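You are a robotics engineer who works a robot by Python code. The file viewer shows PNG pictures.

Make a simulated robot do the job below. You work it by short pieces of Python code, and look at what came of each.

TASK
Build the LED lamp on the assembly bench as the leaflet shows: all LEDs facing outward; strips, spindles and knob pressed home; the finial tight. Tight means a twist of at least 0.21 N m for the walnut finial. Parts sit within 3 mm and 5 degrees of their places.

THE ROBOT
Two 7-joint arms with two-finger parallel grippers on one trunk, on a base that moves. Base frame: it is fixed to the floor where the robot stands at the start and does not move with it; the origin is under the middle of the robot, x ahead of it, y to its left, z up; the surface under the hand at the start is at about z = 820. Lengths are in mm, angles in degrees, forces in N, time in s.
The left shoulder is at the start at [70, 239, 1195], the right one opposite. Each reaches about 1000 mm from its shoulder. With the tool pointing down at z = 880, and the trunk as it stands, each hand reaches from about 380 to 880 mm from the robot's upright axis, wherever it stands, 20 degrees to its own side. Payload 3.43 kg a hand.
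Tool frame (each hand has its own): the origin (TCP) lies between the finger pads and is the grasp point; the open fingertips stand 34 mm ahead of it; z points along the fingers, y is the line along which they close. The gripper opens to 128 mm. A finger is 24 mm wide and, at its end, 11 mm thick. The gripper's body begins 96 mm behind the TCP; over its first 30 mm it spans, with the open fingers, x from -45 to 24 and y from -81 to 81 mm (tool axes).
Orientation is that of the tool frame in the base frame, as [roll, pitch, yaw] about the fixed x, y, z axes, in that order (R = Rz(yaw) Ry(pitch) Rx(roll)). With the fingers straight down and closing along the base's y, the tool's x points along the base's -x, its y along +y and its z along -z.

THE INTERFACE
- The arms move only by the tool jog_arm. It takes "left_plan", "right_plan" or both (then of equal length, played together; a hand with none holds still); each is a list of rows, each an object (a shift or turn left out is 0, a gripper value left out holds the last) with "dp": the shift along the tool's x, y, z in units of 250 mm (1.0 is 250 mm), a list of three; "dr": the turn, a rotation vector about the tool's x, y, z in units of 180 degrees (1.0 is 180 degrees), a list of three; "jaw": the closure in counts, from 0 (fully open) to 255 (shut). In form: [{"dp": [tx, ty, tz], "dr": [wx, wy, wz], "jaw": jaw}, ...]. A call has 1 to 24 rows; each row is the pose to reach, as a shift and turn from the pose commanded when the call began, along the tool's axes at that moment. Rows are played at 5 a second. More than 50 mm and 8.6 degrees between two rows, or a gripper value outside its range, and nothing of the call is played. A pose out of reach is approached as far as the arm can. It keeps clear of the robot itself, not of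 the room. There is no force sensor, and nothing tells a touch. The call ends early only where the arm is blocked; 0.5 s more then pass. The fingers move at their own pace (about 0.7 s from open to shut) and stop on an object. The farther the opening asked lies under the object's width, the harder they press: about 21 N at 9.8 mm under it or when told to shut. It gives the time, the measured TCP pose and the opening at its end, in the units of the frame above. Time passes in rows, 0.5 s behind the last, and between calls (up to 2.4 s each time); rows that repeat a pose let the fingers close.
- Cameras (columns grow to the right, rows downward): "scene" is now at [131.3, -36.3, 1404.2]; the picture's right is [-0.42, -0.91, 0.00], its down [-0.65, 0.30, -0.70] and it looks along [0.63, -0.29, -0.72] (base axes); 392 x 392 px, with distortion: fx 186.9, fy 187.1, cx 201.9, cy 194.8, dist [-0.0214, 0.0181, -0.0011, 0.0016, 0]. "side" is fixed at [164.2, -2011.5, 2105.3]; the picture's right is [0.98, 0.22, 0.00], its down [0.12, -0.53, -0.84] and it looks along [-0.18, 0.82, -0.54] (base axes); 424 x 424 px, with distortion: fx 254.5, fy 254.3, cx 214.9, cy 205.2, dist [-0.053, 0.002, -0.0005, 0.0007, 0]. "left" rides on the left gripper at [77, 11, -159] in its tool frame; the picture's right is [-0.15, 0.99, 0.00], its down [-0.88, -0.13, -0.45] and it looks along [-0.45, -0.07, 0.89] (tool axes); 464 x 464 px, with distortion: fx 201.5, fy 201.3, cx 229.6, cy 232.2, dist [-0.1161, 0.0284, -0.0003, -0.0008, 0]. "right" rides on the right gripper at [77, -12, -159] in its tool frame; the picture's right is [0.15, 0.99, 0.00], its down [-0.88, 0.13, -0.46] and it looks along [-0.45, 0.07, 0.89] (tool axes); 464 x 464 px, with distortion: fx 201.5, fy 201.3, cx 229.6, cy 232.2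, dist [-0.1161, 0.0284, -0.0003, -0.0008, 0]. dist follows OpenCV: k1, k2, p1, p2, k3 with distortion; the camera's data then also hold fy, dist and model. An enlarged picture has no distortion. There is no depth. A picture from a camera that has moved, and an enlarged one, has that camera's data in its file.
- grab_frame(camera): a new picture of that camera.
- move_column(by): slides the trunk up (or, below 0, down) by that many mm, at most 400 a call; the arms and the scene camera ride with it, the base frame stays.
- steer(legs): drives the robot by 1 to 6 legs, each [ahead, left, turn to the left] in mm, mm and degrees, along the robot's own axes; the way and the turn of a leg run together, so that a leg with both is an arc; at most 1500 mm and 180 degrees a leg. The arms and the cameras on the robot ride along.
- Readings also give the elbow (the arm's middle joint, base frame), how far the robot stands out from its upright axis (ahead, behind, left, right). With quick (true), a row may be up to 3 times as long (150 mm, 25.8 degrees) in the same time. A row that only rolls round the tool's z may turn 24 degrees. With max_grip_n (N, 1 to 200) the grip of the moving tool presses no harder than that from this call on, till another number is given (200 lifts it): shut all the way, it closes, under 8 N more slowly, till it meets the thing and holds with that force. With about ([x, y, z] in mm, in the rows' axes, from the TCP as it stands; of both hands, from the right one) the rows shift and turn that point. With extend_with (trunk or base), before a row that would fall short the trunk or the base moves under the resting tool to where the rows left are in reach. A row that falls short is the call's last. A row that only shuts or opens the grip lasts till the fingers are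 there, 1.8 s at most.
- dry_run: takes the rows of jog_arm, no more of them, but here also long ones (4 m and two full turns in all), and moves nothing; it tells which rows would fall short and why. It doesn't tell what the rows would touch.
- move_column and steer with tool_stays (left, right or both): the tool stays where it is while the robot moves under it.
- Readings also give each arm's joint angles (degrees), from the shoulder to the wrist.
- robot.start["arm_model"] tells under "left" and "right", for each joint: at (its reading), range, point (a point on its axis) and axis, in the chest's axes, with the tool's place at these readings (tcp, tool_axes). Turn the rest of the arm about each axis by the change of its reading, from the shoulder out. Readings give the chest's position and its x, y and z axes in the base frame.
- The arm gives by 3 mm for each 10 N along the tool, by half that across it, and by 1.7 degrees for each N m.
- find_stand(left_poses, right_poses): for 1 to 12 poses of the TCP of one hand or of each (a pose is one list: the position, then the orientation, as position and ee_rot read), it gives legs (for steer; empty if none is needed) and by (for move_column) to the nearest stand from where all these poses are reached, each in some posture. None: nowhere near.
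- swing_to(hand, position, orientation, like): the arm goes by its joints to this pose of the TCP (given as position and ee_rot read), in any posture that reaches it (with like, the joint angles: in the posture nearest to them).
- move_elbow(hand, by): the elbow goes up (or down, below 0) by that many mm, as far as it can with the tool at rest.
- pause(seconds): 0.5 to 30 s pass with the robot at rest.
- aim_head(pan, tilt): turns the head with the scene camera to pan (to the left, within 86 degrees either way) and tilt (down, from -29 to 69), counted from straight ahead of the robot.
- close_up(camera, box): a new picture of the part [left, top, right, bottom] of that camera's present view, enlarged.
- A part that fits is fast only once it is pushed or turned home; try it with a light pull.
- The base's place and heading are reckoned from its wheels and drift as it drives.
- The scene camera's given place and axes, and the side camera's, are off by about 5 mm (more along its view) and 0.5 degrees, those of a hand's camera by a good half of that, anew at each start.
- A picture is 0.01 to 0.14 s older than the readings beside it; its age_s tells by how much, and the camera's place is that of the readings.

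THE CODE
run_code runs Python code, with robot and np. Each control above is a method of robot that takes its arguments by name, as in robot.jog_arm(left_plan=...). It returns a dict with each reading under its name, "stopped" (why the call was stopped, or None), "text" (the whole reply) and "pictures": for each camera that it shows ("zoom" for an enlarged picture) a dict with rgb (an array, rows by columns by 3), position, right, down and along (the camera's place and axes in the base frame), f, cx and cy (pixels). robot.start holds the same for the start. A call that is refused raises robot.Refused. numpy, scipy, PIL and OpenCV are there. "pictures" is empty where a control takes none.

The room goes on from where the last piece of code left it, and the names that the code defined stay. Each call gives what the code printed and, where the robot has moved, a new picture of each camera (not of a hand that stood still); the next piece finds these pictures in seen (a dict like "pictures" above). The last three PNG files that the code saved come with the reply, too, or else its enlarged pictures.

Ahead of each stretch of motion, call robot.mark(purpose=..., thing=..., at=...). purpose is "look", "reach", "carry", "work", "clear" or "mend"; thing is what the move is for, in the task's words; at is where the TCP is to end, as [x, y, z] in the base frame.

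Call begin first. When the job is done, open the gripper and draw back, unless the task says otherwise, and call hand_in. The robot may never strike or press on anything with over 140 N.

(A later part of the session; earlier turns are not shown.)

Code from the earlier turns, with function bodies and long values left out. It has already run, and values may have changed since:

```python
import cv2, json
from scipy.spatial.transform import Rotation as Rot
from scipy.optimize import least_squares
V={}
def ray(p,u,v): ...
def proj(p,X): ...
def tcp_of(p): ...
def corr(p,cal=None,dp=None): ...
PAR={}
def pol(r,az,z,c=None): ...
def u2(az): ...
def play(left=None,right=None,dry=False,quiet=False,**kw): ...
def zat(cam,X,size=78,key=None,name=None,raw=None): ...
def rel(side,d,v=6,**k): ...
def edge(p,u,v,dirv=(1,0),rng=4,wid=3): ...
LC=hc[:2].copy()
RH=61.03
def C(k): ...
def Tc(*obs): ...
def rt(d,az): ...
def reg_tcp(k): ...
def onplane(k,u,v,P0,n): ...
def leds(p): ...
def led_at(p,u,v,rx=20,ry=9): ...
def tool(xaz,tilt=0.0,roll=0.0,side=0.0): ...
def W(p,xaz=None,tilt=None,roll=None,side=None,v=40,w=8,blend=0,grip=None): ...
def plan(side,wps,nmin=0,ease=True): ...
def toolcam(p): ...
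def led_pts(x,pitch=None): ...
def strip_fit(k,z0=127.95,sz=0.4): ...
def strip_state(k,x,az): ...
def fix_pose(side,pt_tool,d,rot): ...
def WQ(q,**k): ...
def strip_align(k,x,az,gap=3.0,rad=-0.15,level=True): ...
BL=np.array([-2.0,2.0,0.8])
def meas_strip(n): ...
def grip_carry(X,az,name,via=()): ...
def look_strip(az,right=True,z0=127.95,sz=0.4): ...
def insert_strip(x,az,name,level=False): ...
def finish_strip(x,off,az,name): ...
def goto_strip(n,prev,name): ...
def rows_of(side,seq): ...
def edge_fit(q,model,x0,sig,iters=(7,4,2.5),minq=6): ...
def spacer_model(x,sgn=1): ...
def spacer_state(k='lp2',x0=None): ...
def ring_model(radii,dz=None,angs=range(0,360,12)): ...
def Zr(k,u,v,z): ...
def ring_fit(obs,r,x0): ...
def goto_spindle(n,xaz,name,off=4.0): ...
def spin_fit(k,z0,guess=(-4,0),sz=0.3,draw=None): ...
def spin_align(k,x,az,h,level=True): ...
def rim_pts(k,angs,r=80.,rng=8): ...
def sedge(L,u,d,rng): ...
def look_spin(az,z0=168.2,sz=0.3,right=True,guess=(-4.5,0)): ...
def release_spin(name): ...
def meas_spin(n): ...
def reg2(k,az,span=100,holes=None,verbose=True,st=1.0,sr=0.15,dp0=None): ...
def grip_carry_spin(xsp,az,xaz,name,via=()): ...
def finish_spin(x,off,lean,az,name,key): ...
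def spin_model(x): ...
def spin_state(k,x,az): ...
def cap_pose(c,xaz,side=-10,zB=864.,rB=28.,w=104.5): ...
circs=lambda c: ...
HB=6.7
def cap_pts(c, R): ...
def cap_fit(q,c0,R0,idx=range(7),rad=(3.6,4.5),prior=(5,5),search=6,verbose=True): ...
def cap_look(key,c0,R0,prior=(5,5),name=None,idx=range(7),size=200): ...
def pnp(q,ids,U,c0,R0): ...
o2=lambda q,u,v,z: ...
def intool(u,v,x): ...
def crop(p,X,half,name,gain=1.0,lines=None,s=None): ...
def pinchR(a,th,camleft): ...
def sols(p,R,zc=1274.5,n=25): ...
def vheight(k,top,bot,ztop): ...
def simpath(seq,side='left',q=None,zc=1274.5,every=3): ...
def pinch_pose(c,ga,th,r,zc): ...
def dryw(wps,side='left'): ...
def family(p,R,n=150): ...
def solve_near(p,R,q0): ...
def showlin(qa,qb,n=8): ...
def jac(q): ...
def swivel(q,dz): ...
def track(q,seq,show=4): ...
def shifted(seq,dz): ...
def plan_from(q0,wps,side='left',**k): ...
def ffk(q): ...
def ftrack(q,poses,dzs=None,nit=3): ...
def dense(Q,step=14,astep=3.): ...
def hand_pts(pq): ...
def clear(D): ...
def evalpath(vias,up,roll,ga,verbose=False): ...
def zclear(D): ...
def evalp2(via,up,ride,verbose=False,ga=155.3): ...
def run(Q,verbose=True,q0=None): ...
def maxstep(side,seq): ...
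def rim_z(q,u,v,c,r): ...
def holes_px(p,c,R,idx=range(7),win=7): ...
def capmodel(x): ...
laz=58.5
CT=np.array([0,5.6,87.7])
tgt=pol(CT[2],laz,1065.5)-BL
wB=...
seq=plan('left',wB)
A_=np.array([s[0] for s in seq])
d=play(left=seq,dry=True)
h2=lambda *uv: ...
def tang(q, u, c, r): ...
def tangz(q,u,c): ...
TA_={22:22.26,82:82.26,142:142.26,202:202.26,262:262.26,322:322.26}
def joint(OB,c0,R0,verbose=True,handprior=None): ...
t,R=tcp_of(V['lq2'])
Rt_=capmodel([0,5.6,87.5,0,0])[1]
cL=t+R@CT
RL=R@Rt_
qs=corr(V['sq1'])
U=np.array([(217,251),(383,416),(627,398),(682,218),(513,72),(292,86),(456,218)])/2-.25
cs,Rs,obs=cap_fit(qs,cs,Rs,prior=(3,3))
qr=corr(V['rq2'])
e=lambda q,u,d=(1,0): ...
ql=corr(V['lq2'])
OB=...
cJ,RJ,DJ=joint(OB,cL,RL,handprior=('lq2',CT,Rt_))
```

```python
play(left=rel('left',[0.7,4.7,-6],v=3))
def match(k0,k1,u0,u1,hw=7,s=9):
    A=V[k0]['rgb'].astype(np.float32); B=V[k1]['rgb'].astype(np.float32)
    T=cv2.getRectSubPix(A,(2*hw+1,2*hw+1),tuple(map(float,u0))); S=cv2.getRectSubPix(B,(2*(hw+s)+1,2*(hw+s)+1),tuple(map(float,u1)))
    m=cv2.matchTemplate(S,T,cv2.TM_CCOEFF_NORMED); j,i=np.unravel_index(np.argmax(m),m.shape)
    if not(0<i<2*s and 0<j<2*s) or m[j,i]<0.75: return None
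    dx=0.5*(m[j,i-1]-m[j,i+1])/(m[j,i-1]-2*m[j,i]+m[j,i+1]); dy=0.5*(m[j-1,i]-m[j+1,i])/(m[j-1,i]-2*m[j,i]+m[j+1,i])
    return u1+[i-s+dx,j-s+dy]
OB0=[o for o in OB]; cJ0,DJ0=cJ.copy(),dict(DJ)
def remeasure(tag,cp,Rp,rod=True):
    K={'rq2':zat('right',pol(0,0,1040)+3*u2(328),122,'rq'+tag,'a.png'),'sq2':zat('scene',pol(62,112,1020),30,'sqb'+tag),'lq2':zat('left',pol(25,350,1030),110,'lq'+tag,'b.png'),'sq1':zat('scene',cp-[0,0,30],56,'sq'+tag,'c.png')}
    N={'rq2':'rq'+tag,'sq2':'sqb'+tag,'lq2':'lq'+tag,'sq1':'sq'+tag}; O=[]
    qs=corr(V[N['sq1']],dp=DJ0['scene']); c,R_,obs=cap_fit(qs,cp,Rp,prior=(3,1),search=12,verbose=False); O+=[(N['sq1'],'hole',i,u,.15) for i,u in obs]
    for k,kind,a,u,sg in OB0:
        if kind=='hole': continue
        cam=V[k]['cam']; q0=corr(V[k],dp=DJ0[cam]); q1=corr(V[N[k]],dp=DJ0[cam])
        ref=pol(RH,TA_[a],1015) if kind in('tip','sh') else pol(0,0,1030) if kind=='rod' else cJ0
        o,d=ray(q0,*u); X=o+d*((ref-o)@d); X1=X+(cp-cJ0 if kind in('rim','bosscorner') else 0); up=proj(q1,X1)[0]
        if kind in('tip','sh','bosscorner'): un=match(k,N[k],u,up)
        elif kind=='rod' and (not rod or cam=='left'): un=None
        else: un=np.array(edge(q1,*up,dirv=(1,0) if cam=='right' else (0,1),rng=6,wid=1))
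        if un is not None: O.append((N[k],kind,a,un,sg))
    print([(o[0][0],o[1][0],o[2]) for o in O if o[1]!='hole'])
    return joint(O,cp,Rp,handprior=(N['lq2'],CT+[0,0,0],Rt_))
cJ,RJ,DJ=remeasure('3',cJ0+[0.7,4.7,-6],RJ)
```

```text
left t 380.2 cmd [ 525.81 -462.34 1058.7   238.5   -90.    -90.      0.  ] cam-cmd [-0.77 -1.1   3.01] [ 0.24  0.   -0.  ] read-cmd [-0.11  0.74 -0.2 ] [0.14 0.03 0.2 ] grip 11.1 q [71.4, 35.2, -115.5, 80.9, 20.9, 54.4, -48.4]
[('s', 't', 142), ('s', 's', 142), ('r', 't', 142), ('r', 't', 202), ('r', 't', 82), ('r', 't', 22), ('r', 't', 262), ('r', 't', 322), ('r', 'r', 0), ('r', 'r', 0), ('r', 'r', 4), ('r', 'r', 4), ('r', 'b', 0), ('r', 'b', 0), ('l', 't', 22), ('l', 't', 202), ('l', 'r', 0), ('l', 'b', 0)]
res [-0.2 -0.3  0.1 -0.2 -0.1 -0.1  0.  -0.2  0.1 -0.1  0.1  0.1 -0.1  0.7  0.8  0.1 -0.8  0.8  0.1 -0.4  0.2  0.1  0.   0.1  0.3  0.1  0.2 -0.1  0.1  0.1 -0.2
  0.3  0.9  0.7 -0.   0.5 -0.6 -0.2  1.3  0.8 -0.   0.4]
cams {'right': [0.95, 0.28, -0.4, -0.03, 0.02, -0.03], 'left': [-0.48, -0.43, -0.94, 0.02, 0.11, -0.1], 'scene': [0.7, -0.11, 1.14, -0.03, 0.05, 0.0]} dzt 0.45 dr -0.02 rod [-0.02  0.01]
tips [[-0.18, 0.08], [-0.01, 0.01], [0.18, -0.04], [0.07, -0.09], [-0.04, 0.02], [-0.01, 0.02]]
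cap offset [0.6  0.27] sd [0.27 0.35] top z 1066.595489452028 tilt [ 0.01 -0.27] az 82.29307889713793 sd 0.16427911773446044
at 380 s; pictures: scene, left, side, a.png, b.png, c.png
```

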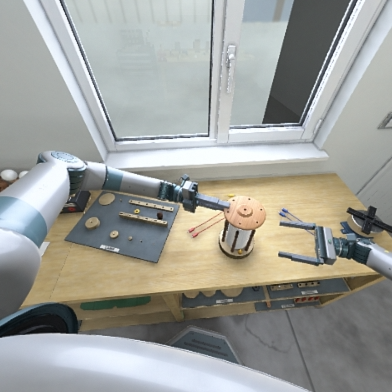

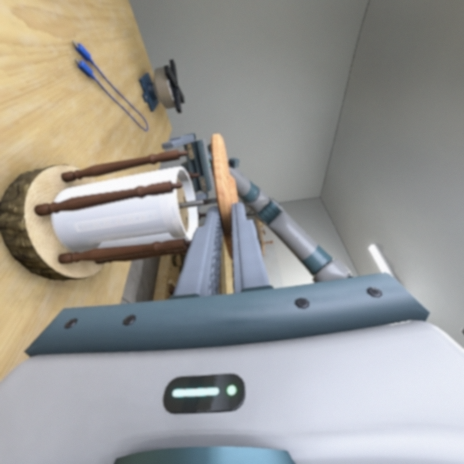

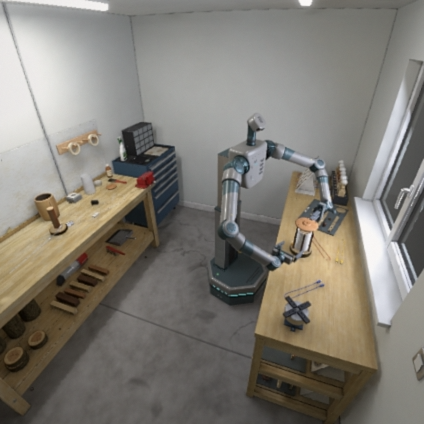

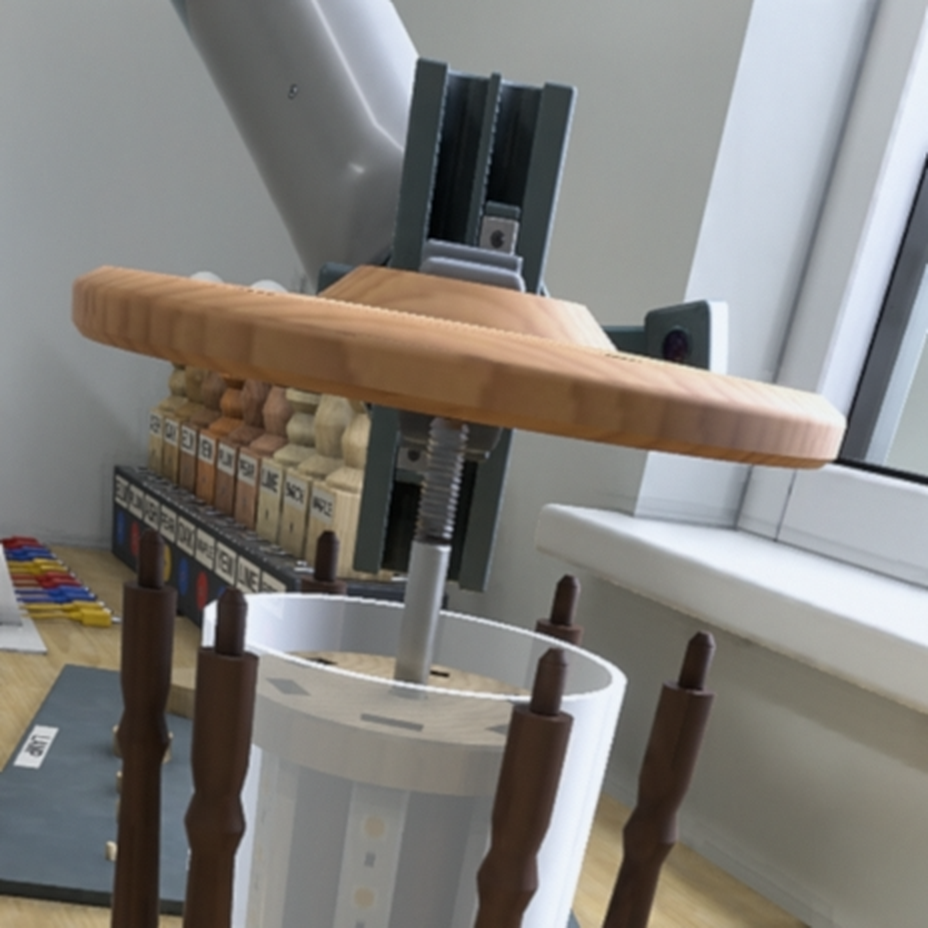

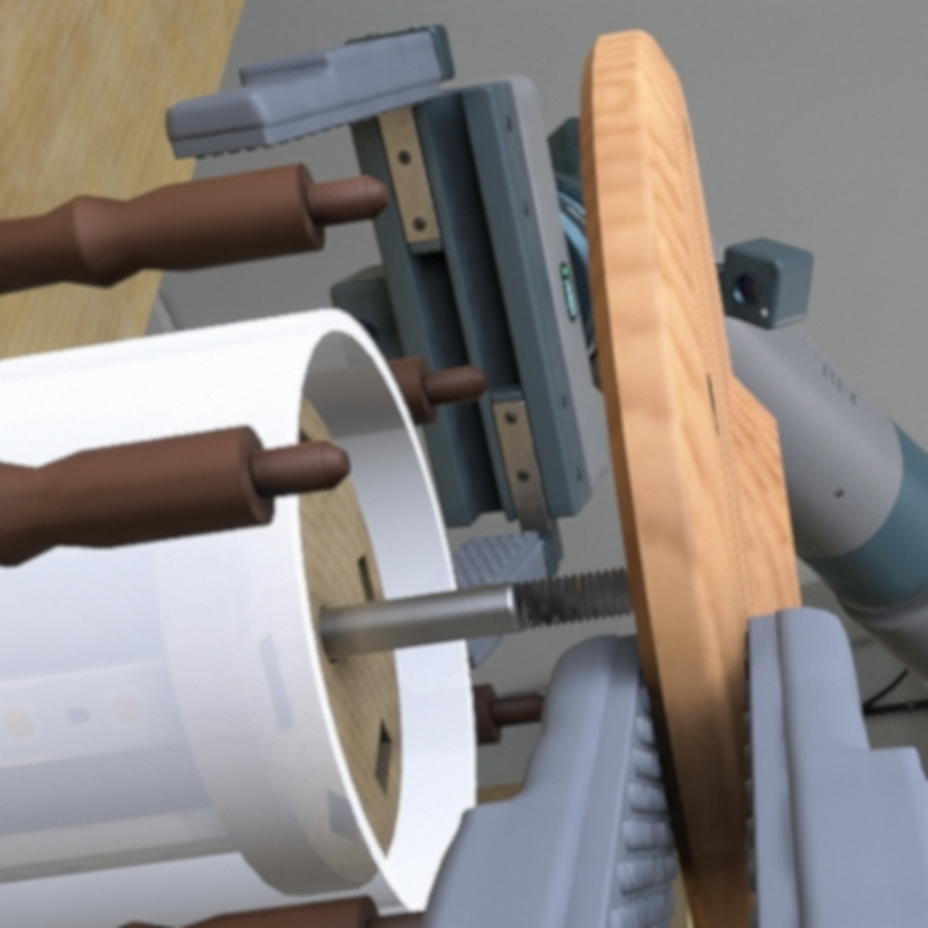

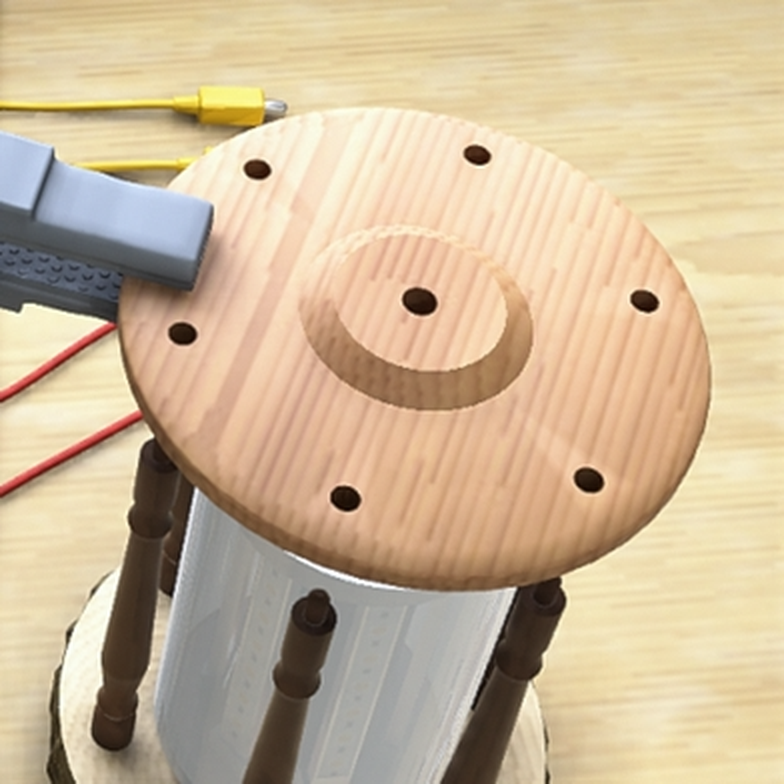

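```python
robot.mark(purpose="carry", thing="cap", at=pol(88,58.5,1016).tolist())
p0=PAR['left'][:3].copy()
play(left=plan('left',[W(p0+[-0.5,-0.2,-2],v=2),W(p0+[-0.5,-0.2,-8],v=2.5)]))
cJ,RJ,DJ=remeasure('4',cJ+[-0.5,-0.2,-8],RJ)
```

```text
left t 381.7 cmd [ 525.31 -462.54 1050.7   238.5   -90.    -90.      0.  ] cam-cmd [0.72 0.23 2.07] [ 0.21 -0.07  0.1 ] read-cmd [0.09 0.04 0.3 ] [ 0.22 -0.02  0.1 ] grip 11.1 q [70.5, 34.8, -115.3, 79.7, 20.6, 55.0, -48.7]
[('s', 't', 142), ('s', 's', 142), ('r', 't', 142), ('r', 't', 202), ('r', 't', 82), ('r', 't', 22), ('r', 't', 262), ('r', 't', 322), ('r', 'r', 0), ('r', 'r', 0), ('r', 'r', 4), ('r', 'r', 4), ('r', 'b', 0), ('r', 'b', 0), ('l', 't', 22), ('l', 't', 202), ('l', 'r', 0), ('l', 'b', 0)]
res [-0.1 -0.1  0.1 -0.2 -0.  -0.2  0.  -0.2  0.   0.   0.1 -0.1 -0.1  0.7  1.2 -0.4 -1.3  1.4  0.4 -0.3 -0.1 -0.  -0.2  0.3  0.1  0.3  0.2 -0.2 -0.5  0.1 -0.1
 -0.2  0.9  1.   0.6 -0.8 -0.5  0.2  3.3 -5.2  0.4  1. ]
cams {'right': [0.37, -0.56, -0.08, -0.04, 0.04, -0.04], 'left': [-2.76, -1.47, -0.95, -0.02, 0.18, 0.09], 'scene': [0.55, -0.54, 0.56, -0.06, 0.05, 0.09]} dzt 0.35 dr 0.13 rod [ 0.01 -0.01]
tips [[-0.03, -0.02], [0.02, -0.0], [0.02, -0.01], [-0.04, 0.16], [-0.05, 0.02], [0.09, -0.07]]
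cap offset [0.55 0.92] sd [0.27 0.38] top z 1057.9845453494063 tilt [ 0.   -0.28] az 82.38433845007839 sd 0.18122177287358407
at 382 s; pictures: scene, left, side, a.png, b.png, c.png
```

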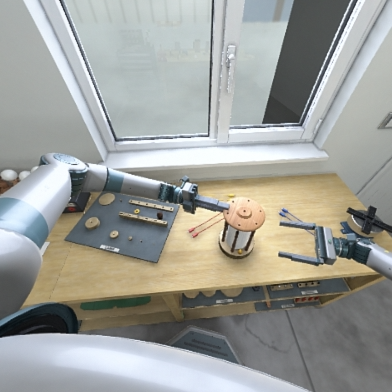

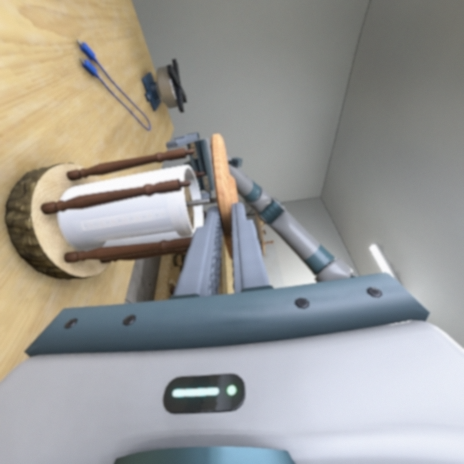

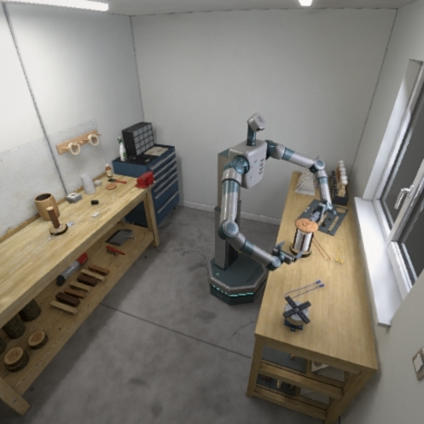

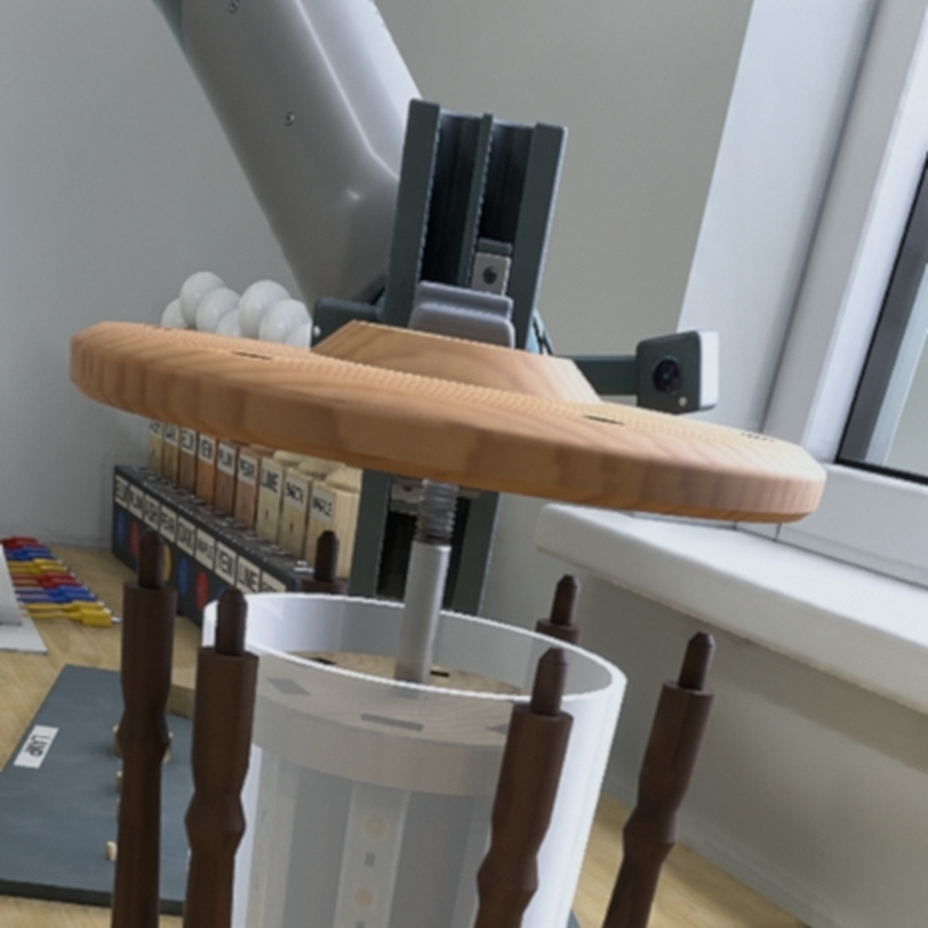

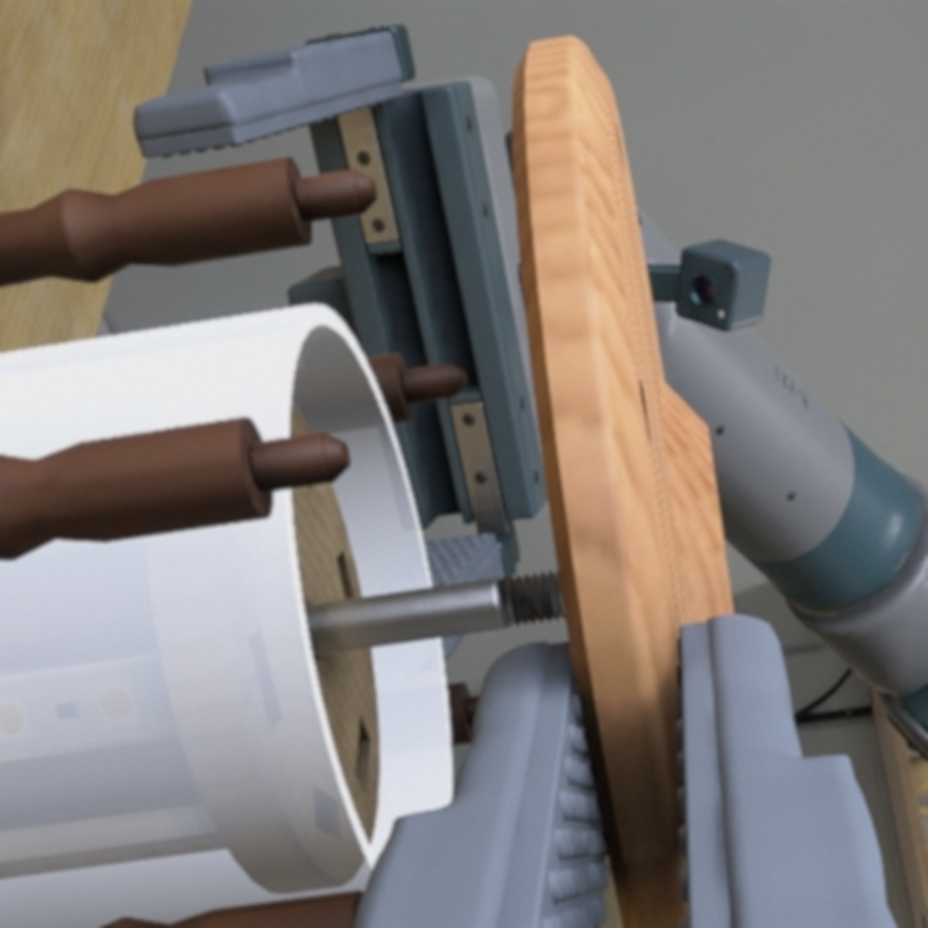

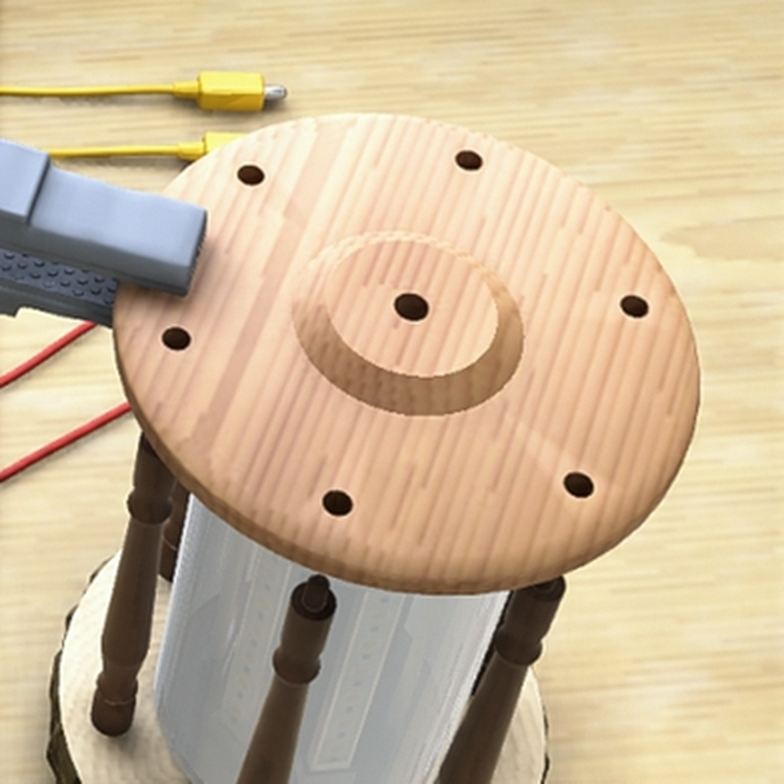

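```python
p0=PAR['left'][:3].copy()
play(left=plan('left',[W(p0+[-0.3,-0.5,-22],v=6),W(p0+[-0.3,-0.5,-28.5],v=2.5)]))
def quick(tag,cp,Rp):
    zat('right',pol(0,0,1030)+3*u2(328),122,'rq'+tag,'a.png'); zat('left',pol(25,350,1020),130,'lq'+tag,'b.png'); zat('scene',cp-[0,0,30],56,'sq'+tag,'c.png')
    qs=corr(V['sq'+tag],dp=DJ0['scene']); c,R_,obs=cap_fit(qs,cp,Rp,prior=(3,2),search=12); print(c-np.r_[LC,0],'tilt',np.degrees(R_[:2,2]),'az',np.degrees(np.arctan2(R_[1,0],R_[0,0]))%360); return c,R_
cK,RK=quick('5',cJ+[-0.3,-0.5,-28.5],RJ)
```

```text
left t 383.8 cmd [ 525.01 -463.04 1022.2   238.5   -90.    -90.      0.  ] cam-cmd [-0.25 -0.46  6.03] [-1.27  0.85 -0.03] read-cmd [-0.41  0.74  5.8 ] [-1.5  0.8 -0. ] grip 11.5 q [67.3, 32.5, -115.3, 74.4, 21.7, 59.1, -50.8]
[0, 1, 4, 5] res px [ 0.01 -0.03 -0.01  0.02 -0.04 -0.01  0.03  0.02] x [ 0.17 -0.08 10.72 -4.23  2.29 -0.14] sd [0.57 0.34 0.89 0.14 0.16 0.05]
[   0.42    0.34 1040.21] tilt [2.29 3.94] az 82.30070935780395
at 384 s; pictures: scene, left, side, a.png, b.png, c.png
```

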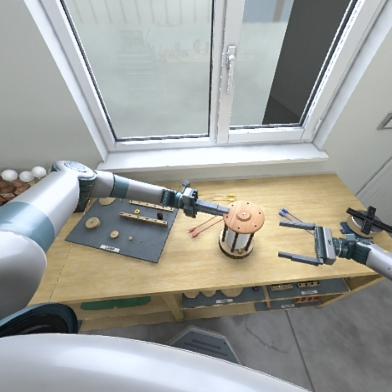

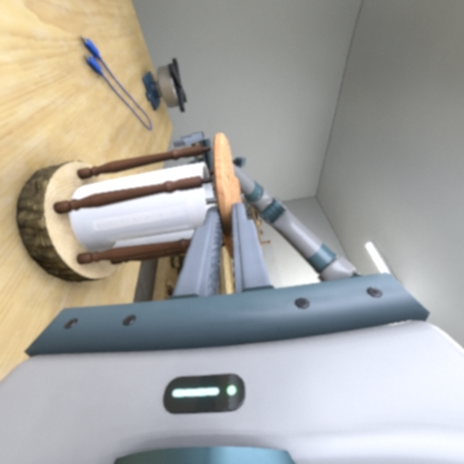

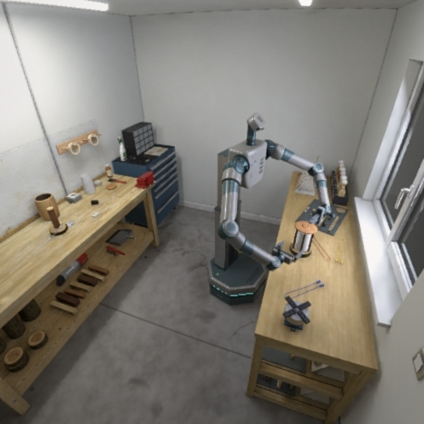

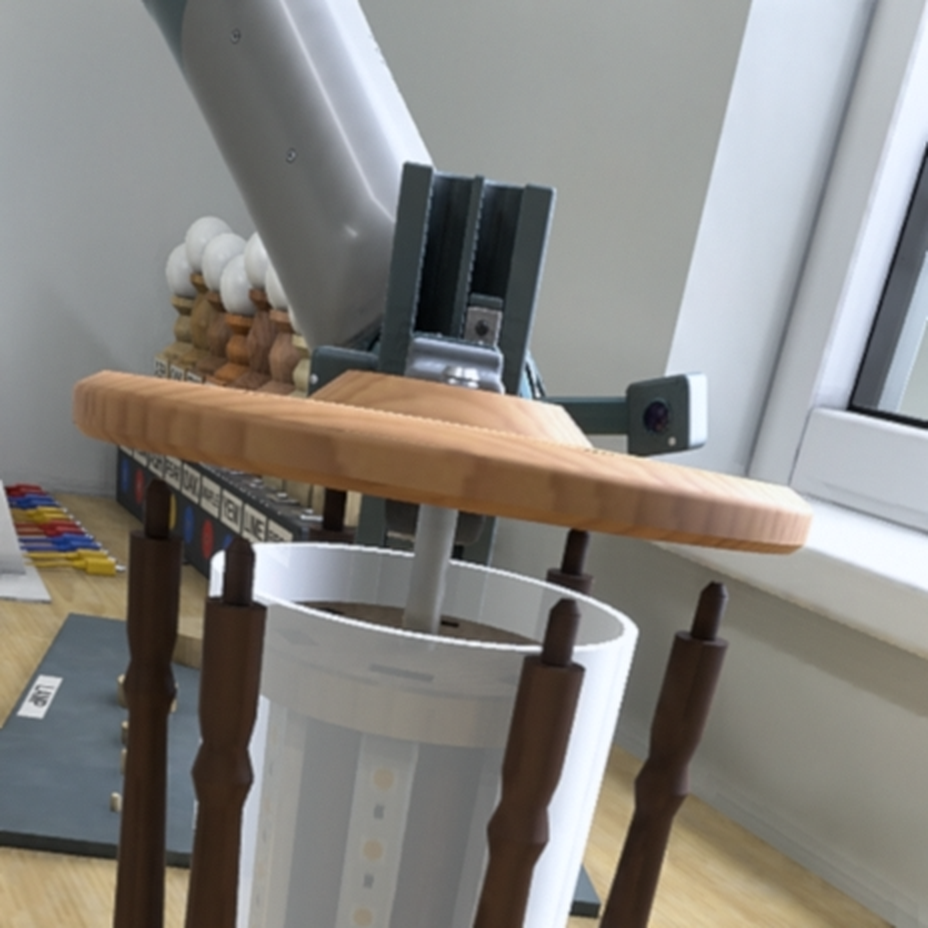

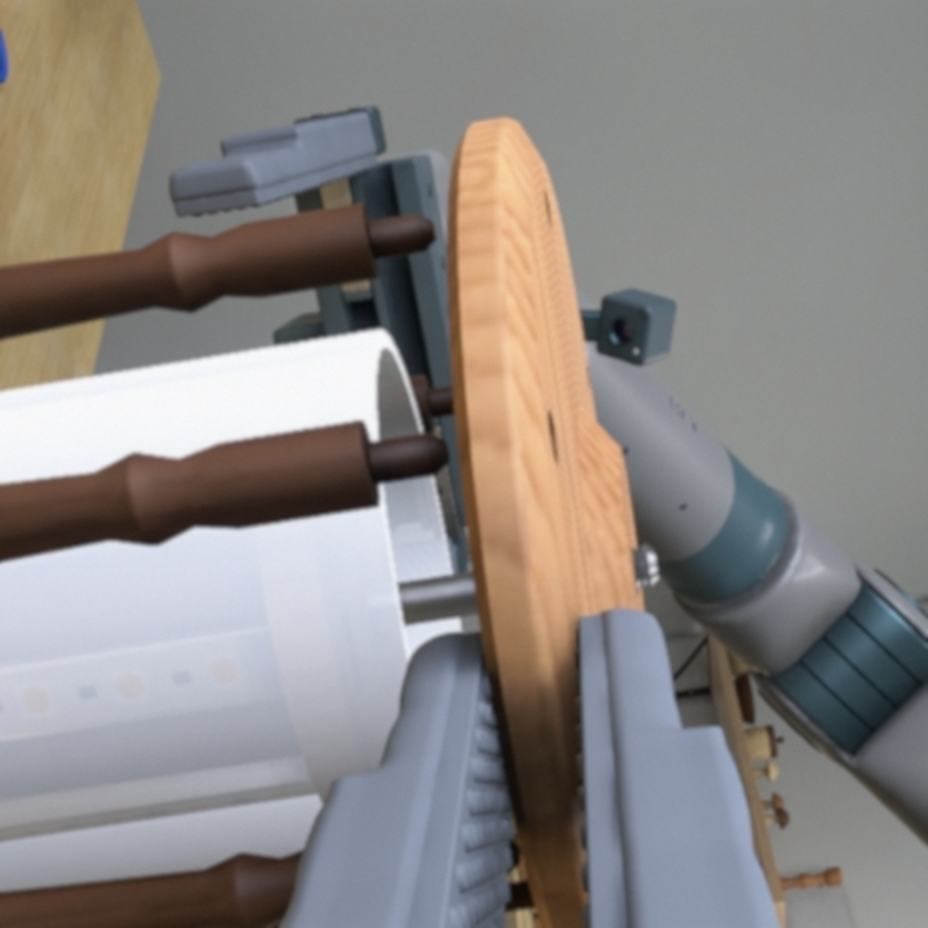

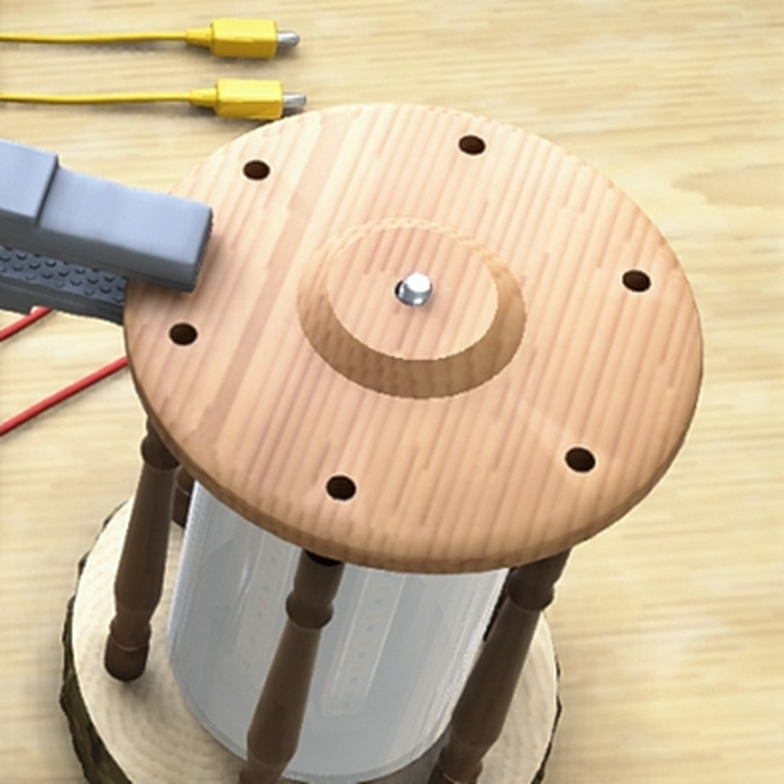

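```python
robot.mark(purpose="mend", thing="cap", at=pol(88,58.5,1034).tolist())
play(left=rel('left',[0,0,11.5],v=4))
cJ,RJ,DJ=remeasure('6',np.r_[LC,1041.],RJ)
```

```text
left t 385.1 cmd [ 525.01 -463.04 1033.7   238.5   -90.    -90.      0.  ] cam-cmd [-0.81  0.    0.9 ] [ 0.17  0.03 -0.08] read-cmd [-0.31 -0.26  0.8 ] [0.19 0.12 0.1 ] grip 11.0 q [68.9, 33.4, -115.8, 76.9, 21.0, 56.5, -49.9]
[('s', 't', 142), ('s', 's', 142), ('r', 't', 202), ('r', 't', 262), ('r', 't', 322), ('r', 'r', 0), ('r', 'r', 0), ('r', 'r', 4), ('r', 'r', 4), ('r', 'b', 0), ('r', 'b', 0), ('l', 't', 22), ('l', 'r', 0), ('l', 'b', 0)]
res [-0.  -0.1 -0.   0.1  0.1 -0.1 -0.   0.1 -0.2  0.1  0.1 -0.2 -1.1  2.   7.7 -6.   0.1 -0.3 -0.   0.1 -0.8  0.3 -0.  -0.4  7.3  8.6  1.9 -4.3 -0.  -0.4  0.4
  0.6]
cams {'right': [0.42, -0.33, -0.43, -0.03, 0.03, -0.03], 'left': [-1.58, -2.36, 0.05, -0.08, 0.03, -0.02], 'scene': [0.24, -0.89, 0.01, -0.01, -0.03, -0.02]} dzt 0.16 dr -0.14 rod [-0.   -0.01]
tips [[-0.09, 0.09], [-0.0, -0.0], [0.0, 0.08], [-0.01, -0.01], [0.0, 0.0], [0.12, -0.09]]
cap offset [-0.56 -0.58] sd [0.34 0.43] top z 1041.0386756211142 tilt [0.1  0.04] az 82.25625947492064 sd 0.16520851776850254
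at 385 s; pictures: scene, left, side, a.png, b.png, c.png
```

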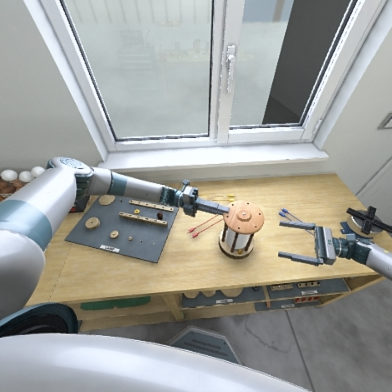

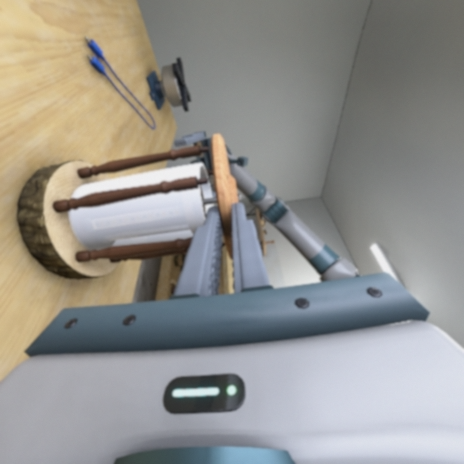

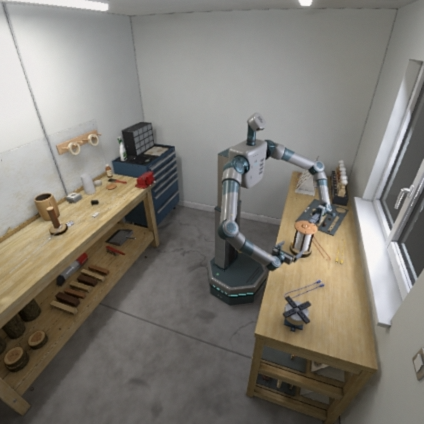

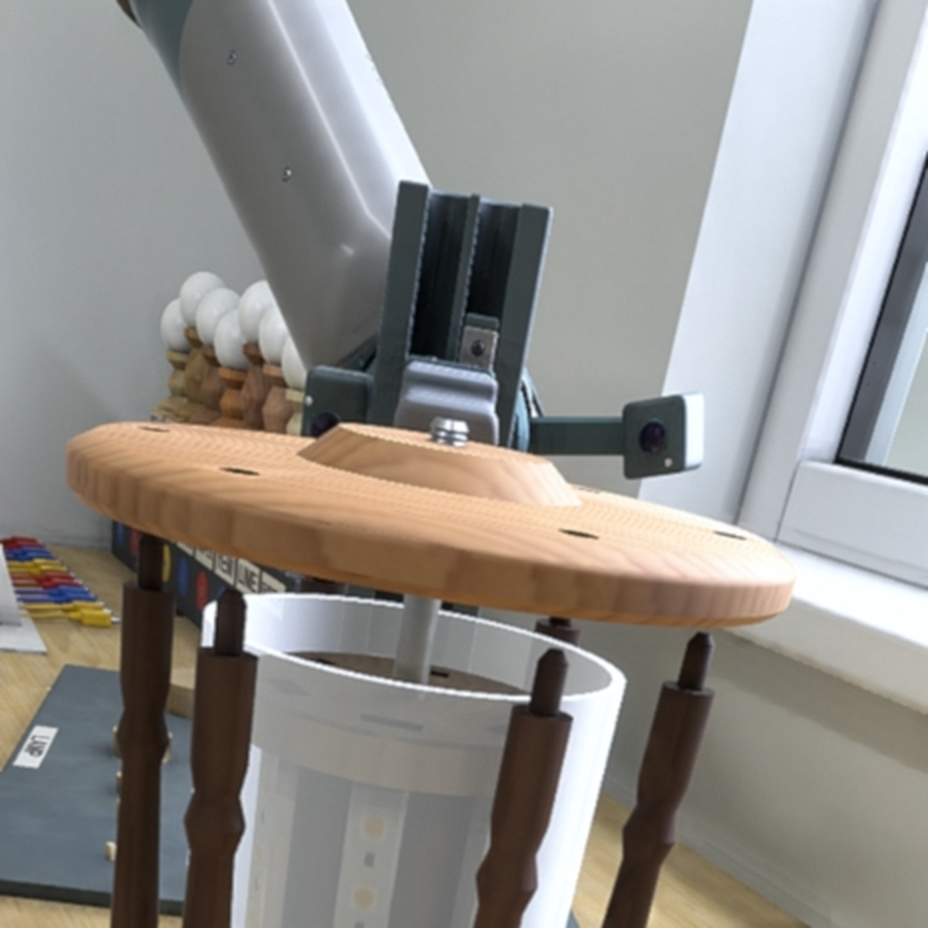

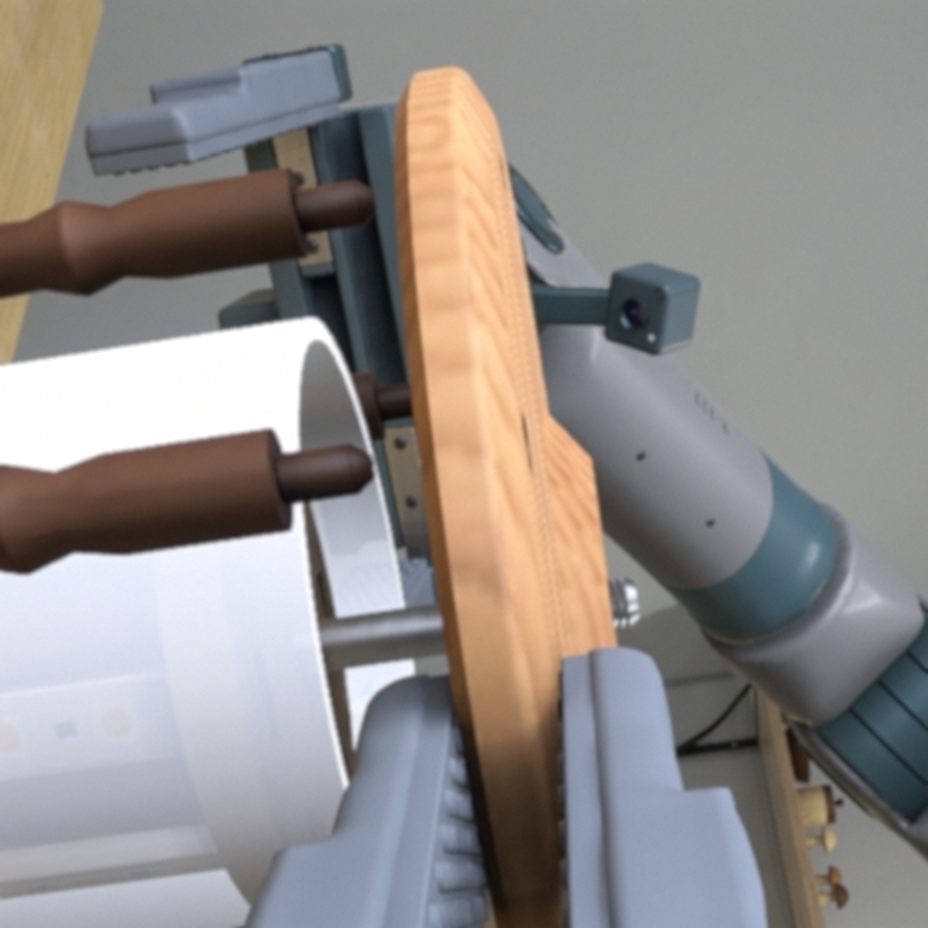

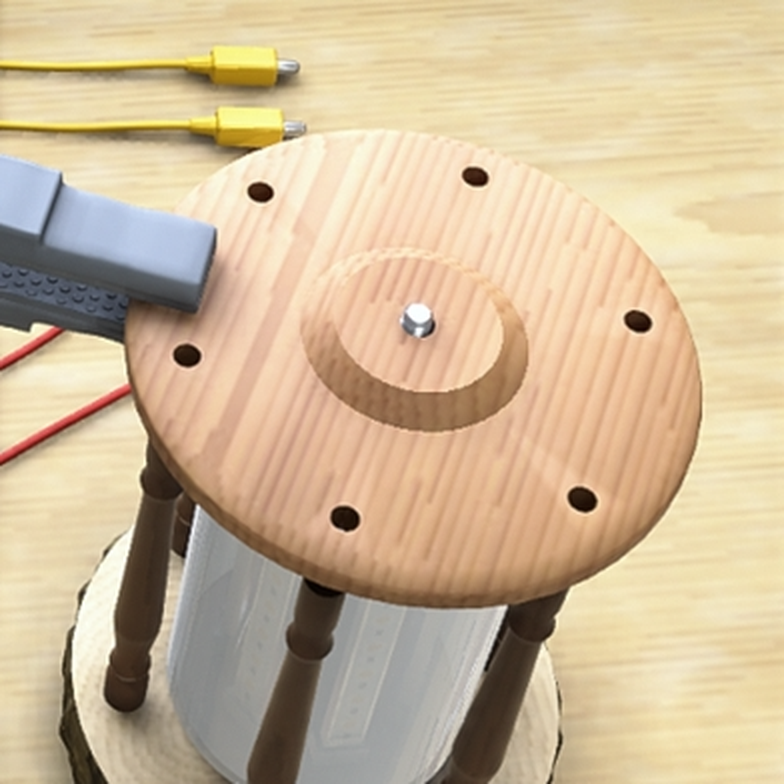

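```python
zat('scene',pol(0,0,1048),10,'sh1','a.png'); zat('right',pol(0,0,1046),44,'rh1','b.png'); zat('left',pol(8,330,1046),44,'lh1','c.png')
```

```text
at 385 s; pictures: a.png, b.png, c.png
```

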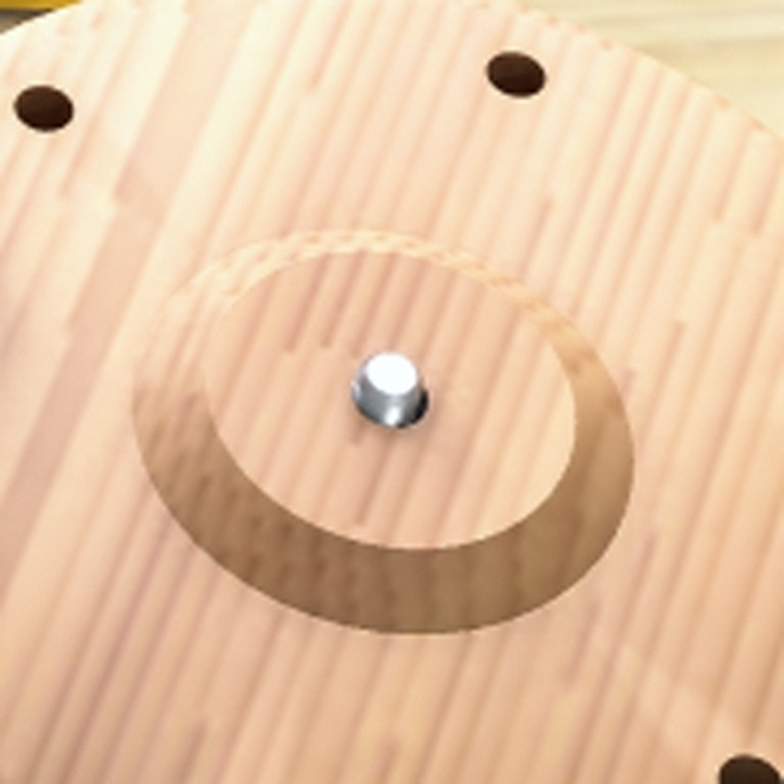

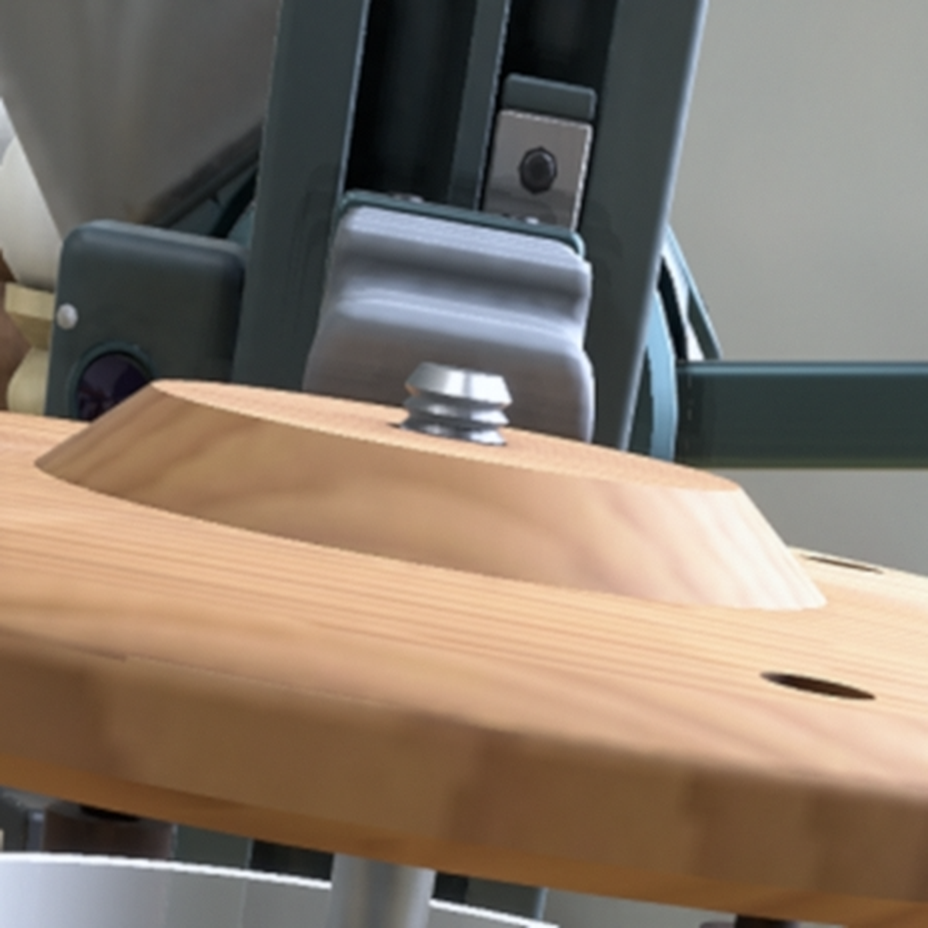

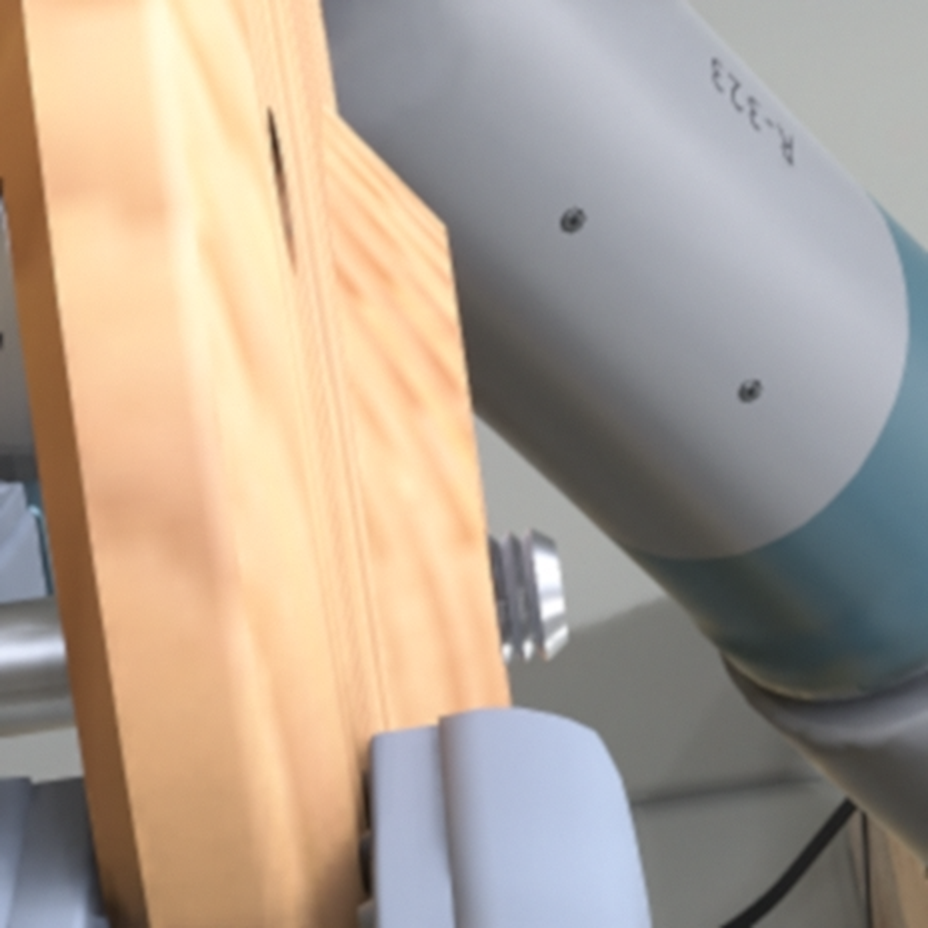

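```python
def azim2(q,u,v): 
    o,d=ray(q,u/2-.25,v/2-.25); return np.arctan2(d[1],d[0])
q=corr(V['rh1']); D_=np.linalg.norm(q['position'][:2]-LC)
print('right cam lateral (toward az148 +):',D_*((azim2(q,156,382)+azim2(q,738,489))/2-(azim2(q,405,385)+azim2(q,510,401))/2), D_*((azim2(q,35,464)+azim2(q,828,603))/2-(azim2(q,405,385)+azim2(q,510,401))/2))
robot.mark(purpose="carry", thing="cap", at=pol(88,58.5,1016).tolist())
p0=PAR['left'][:3].copy()
play(left=plan('left',[W(p0+[0.55,0.25,-0.3],v=.6),W(p0+[0.55,0.25,-4.5],v=2)]))
cK,RK=quick('7',cJ+[0.5,0.2,-4.5],RJ); zat('scene',pol(0,0,1048),10,'sh2','a.png'); zat('right',pol(0,0,1044),44,'rh2','b.png')
```

```text
right cam lateral (toward az148 +): 0.2296469523581529 0.22176514524665822
left t 386.9 cmd [ 525.56 -462.79 1029.2   238.5   -90.    -90.      0.  ] cam-cmd [0.67 0.48 2.37] [0.29 0.13 0.07] read-cmd [-0.96  0.39  0.6 ] [ 0.22 -0.02  0.1 ] grip 11.0 q [68.4, 33.3, -115.7, 76.3, 20.8, 56.8, -49.9]
[0, 1, 2, 3, 4, 5] res px [-0.03  0.    0.04  0.02 -0.03 -0.01  0.01 -0.01  0.    0.03  0.01 -0.02] x [ 0.03  0.6  -0.13  0.23 -0.03  0.04] sd [0.26 0.18 0.42 0.09 0.09 0.04]
[  -0.03    0.22 1036.41] tilt [ 0.06 -0.19] az 82.29207846182753
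at 387 s; pictures: scene, left, side, c.png, a.png, b.png
```

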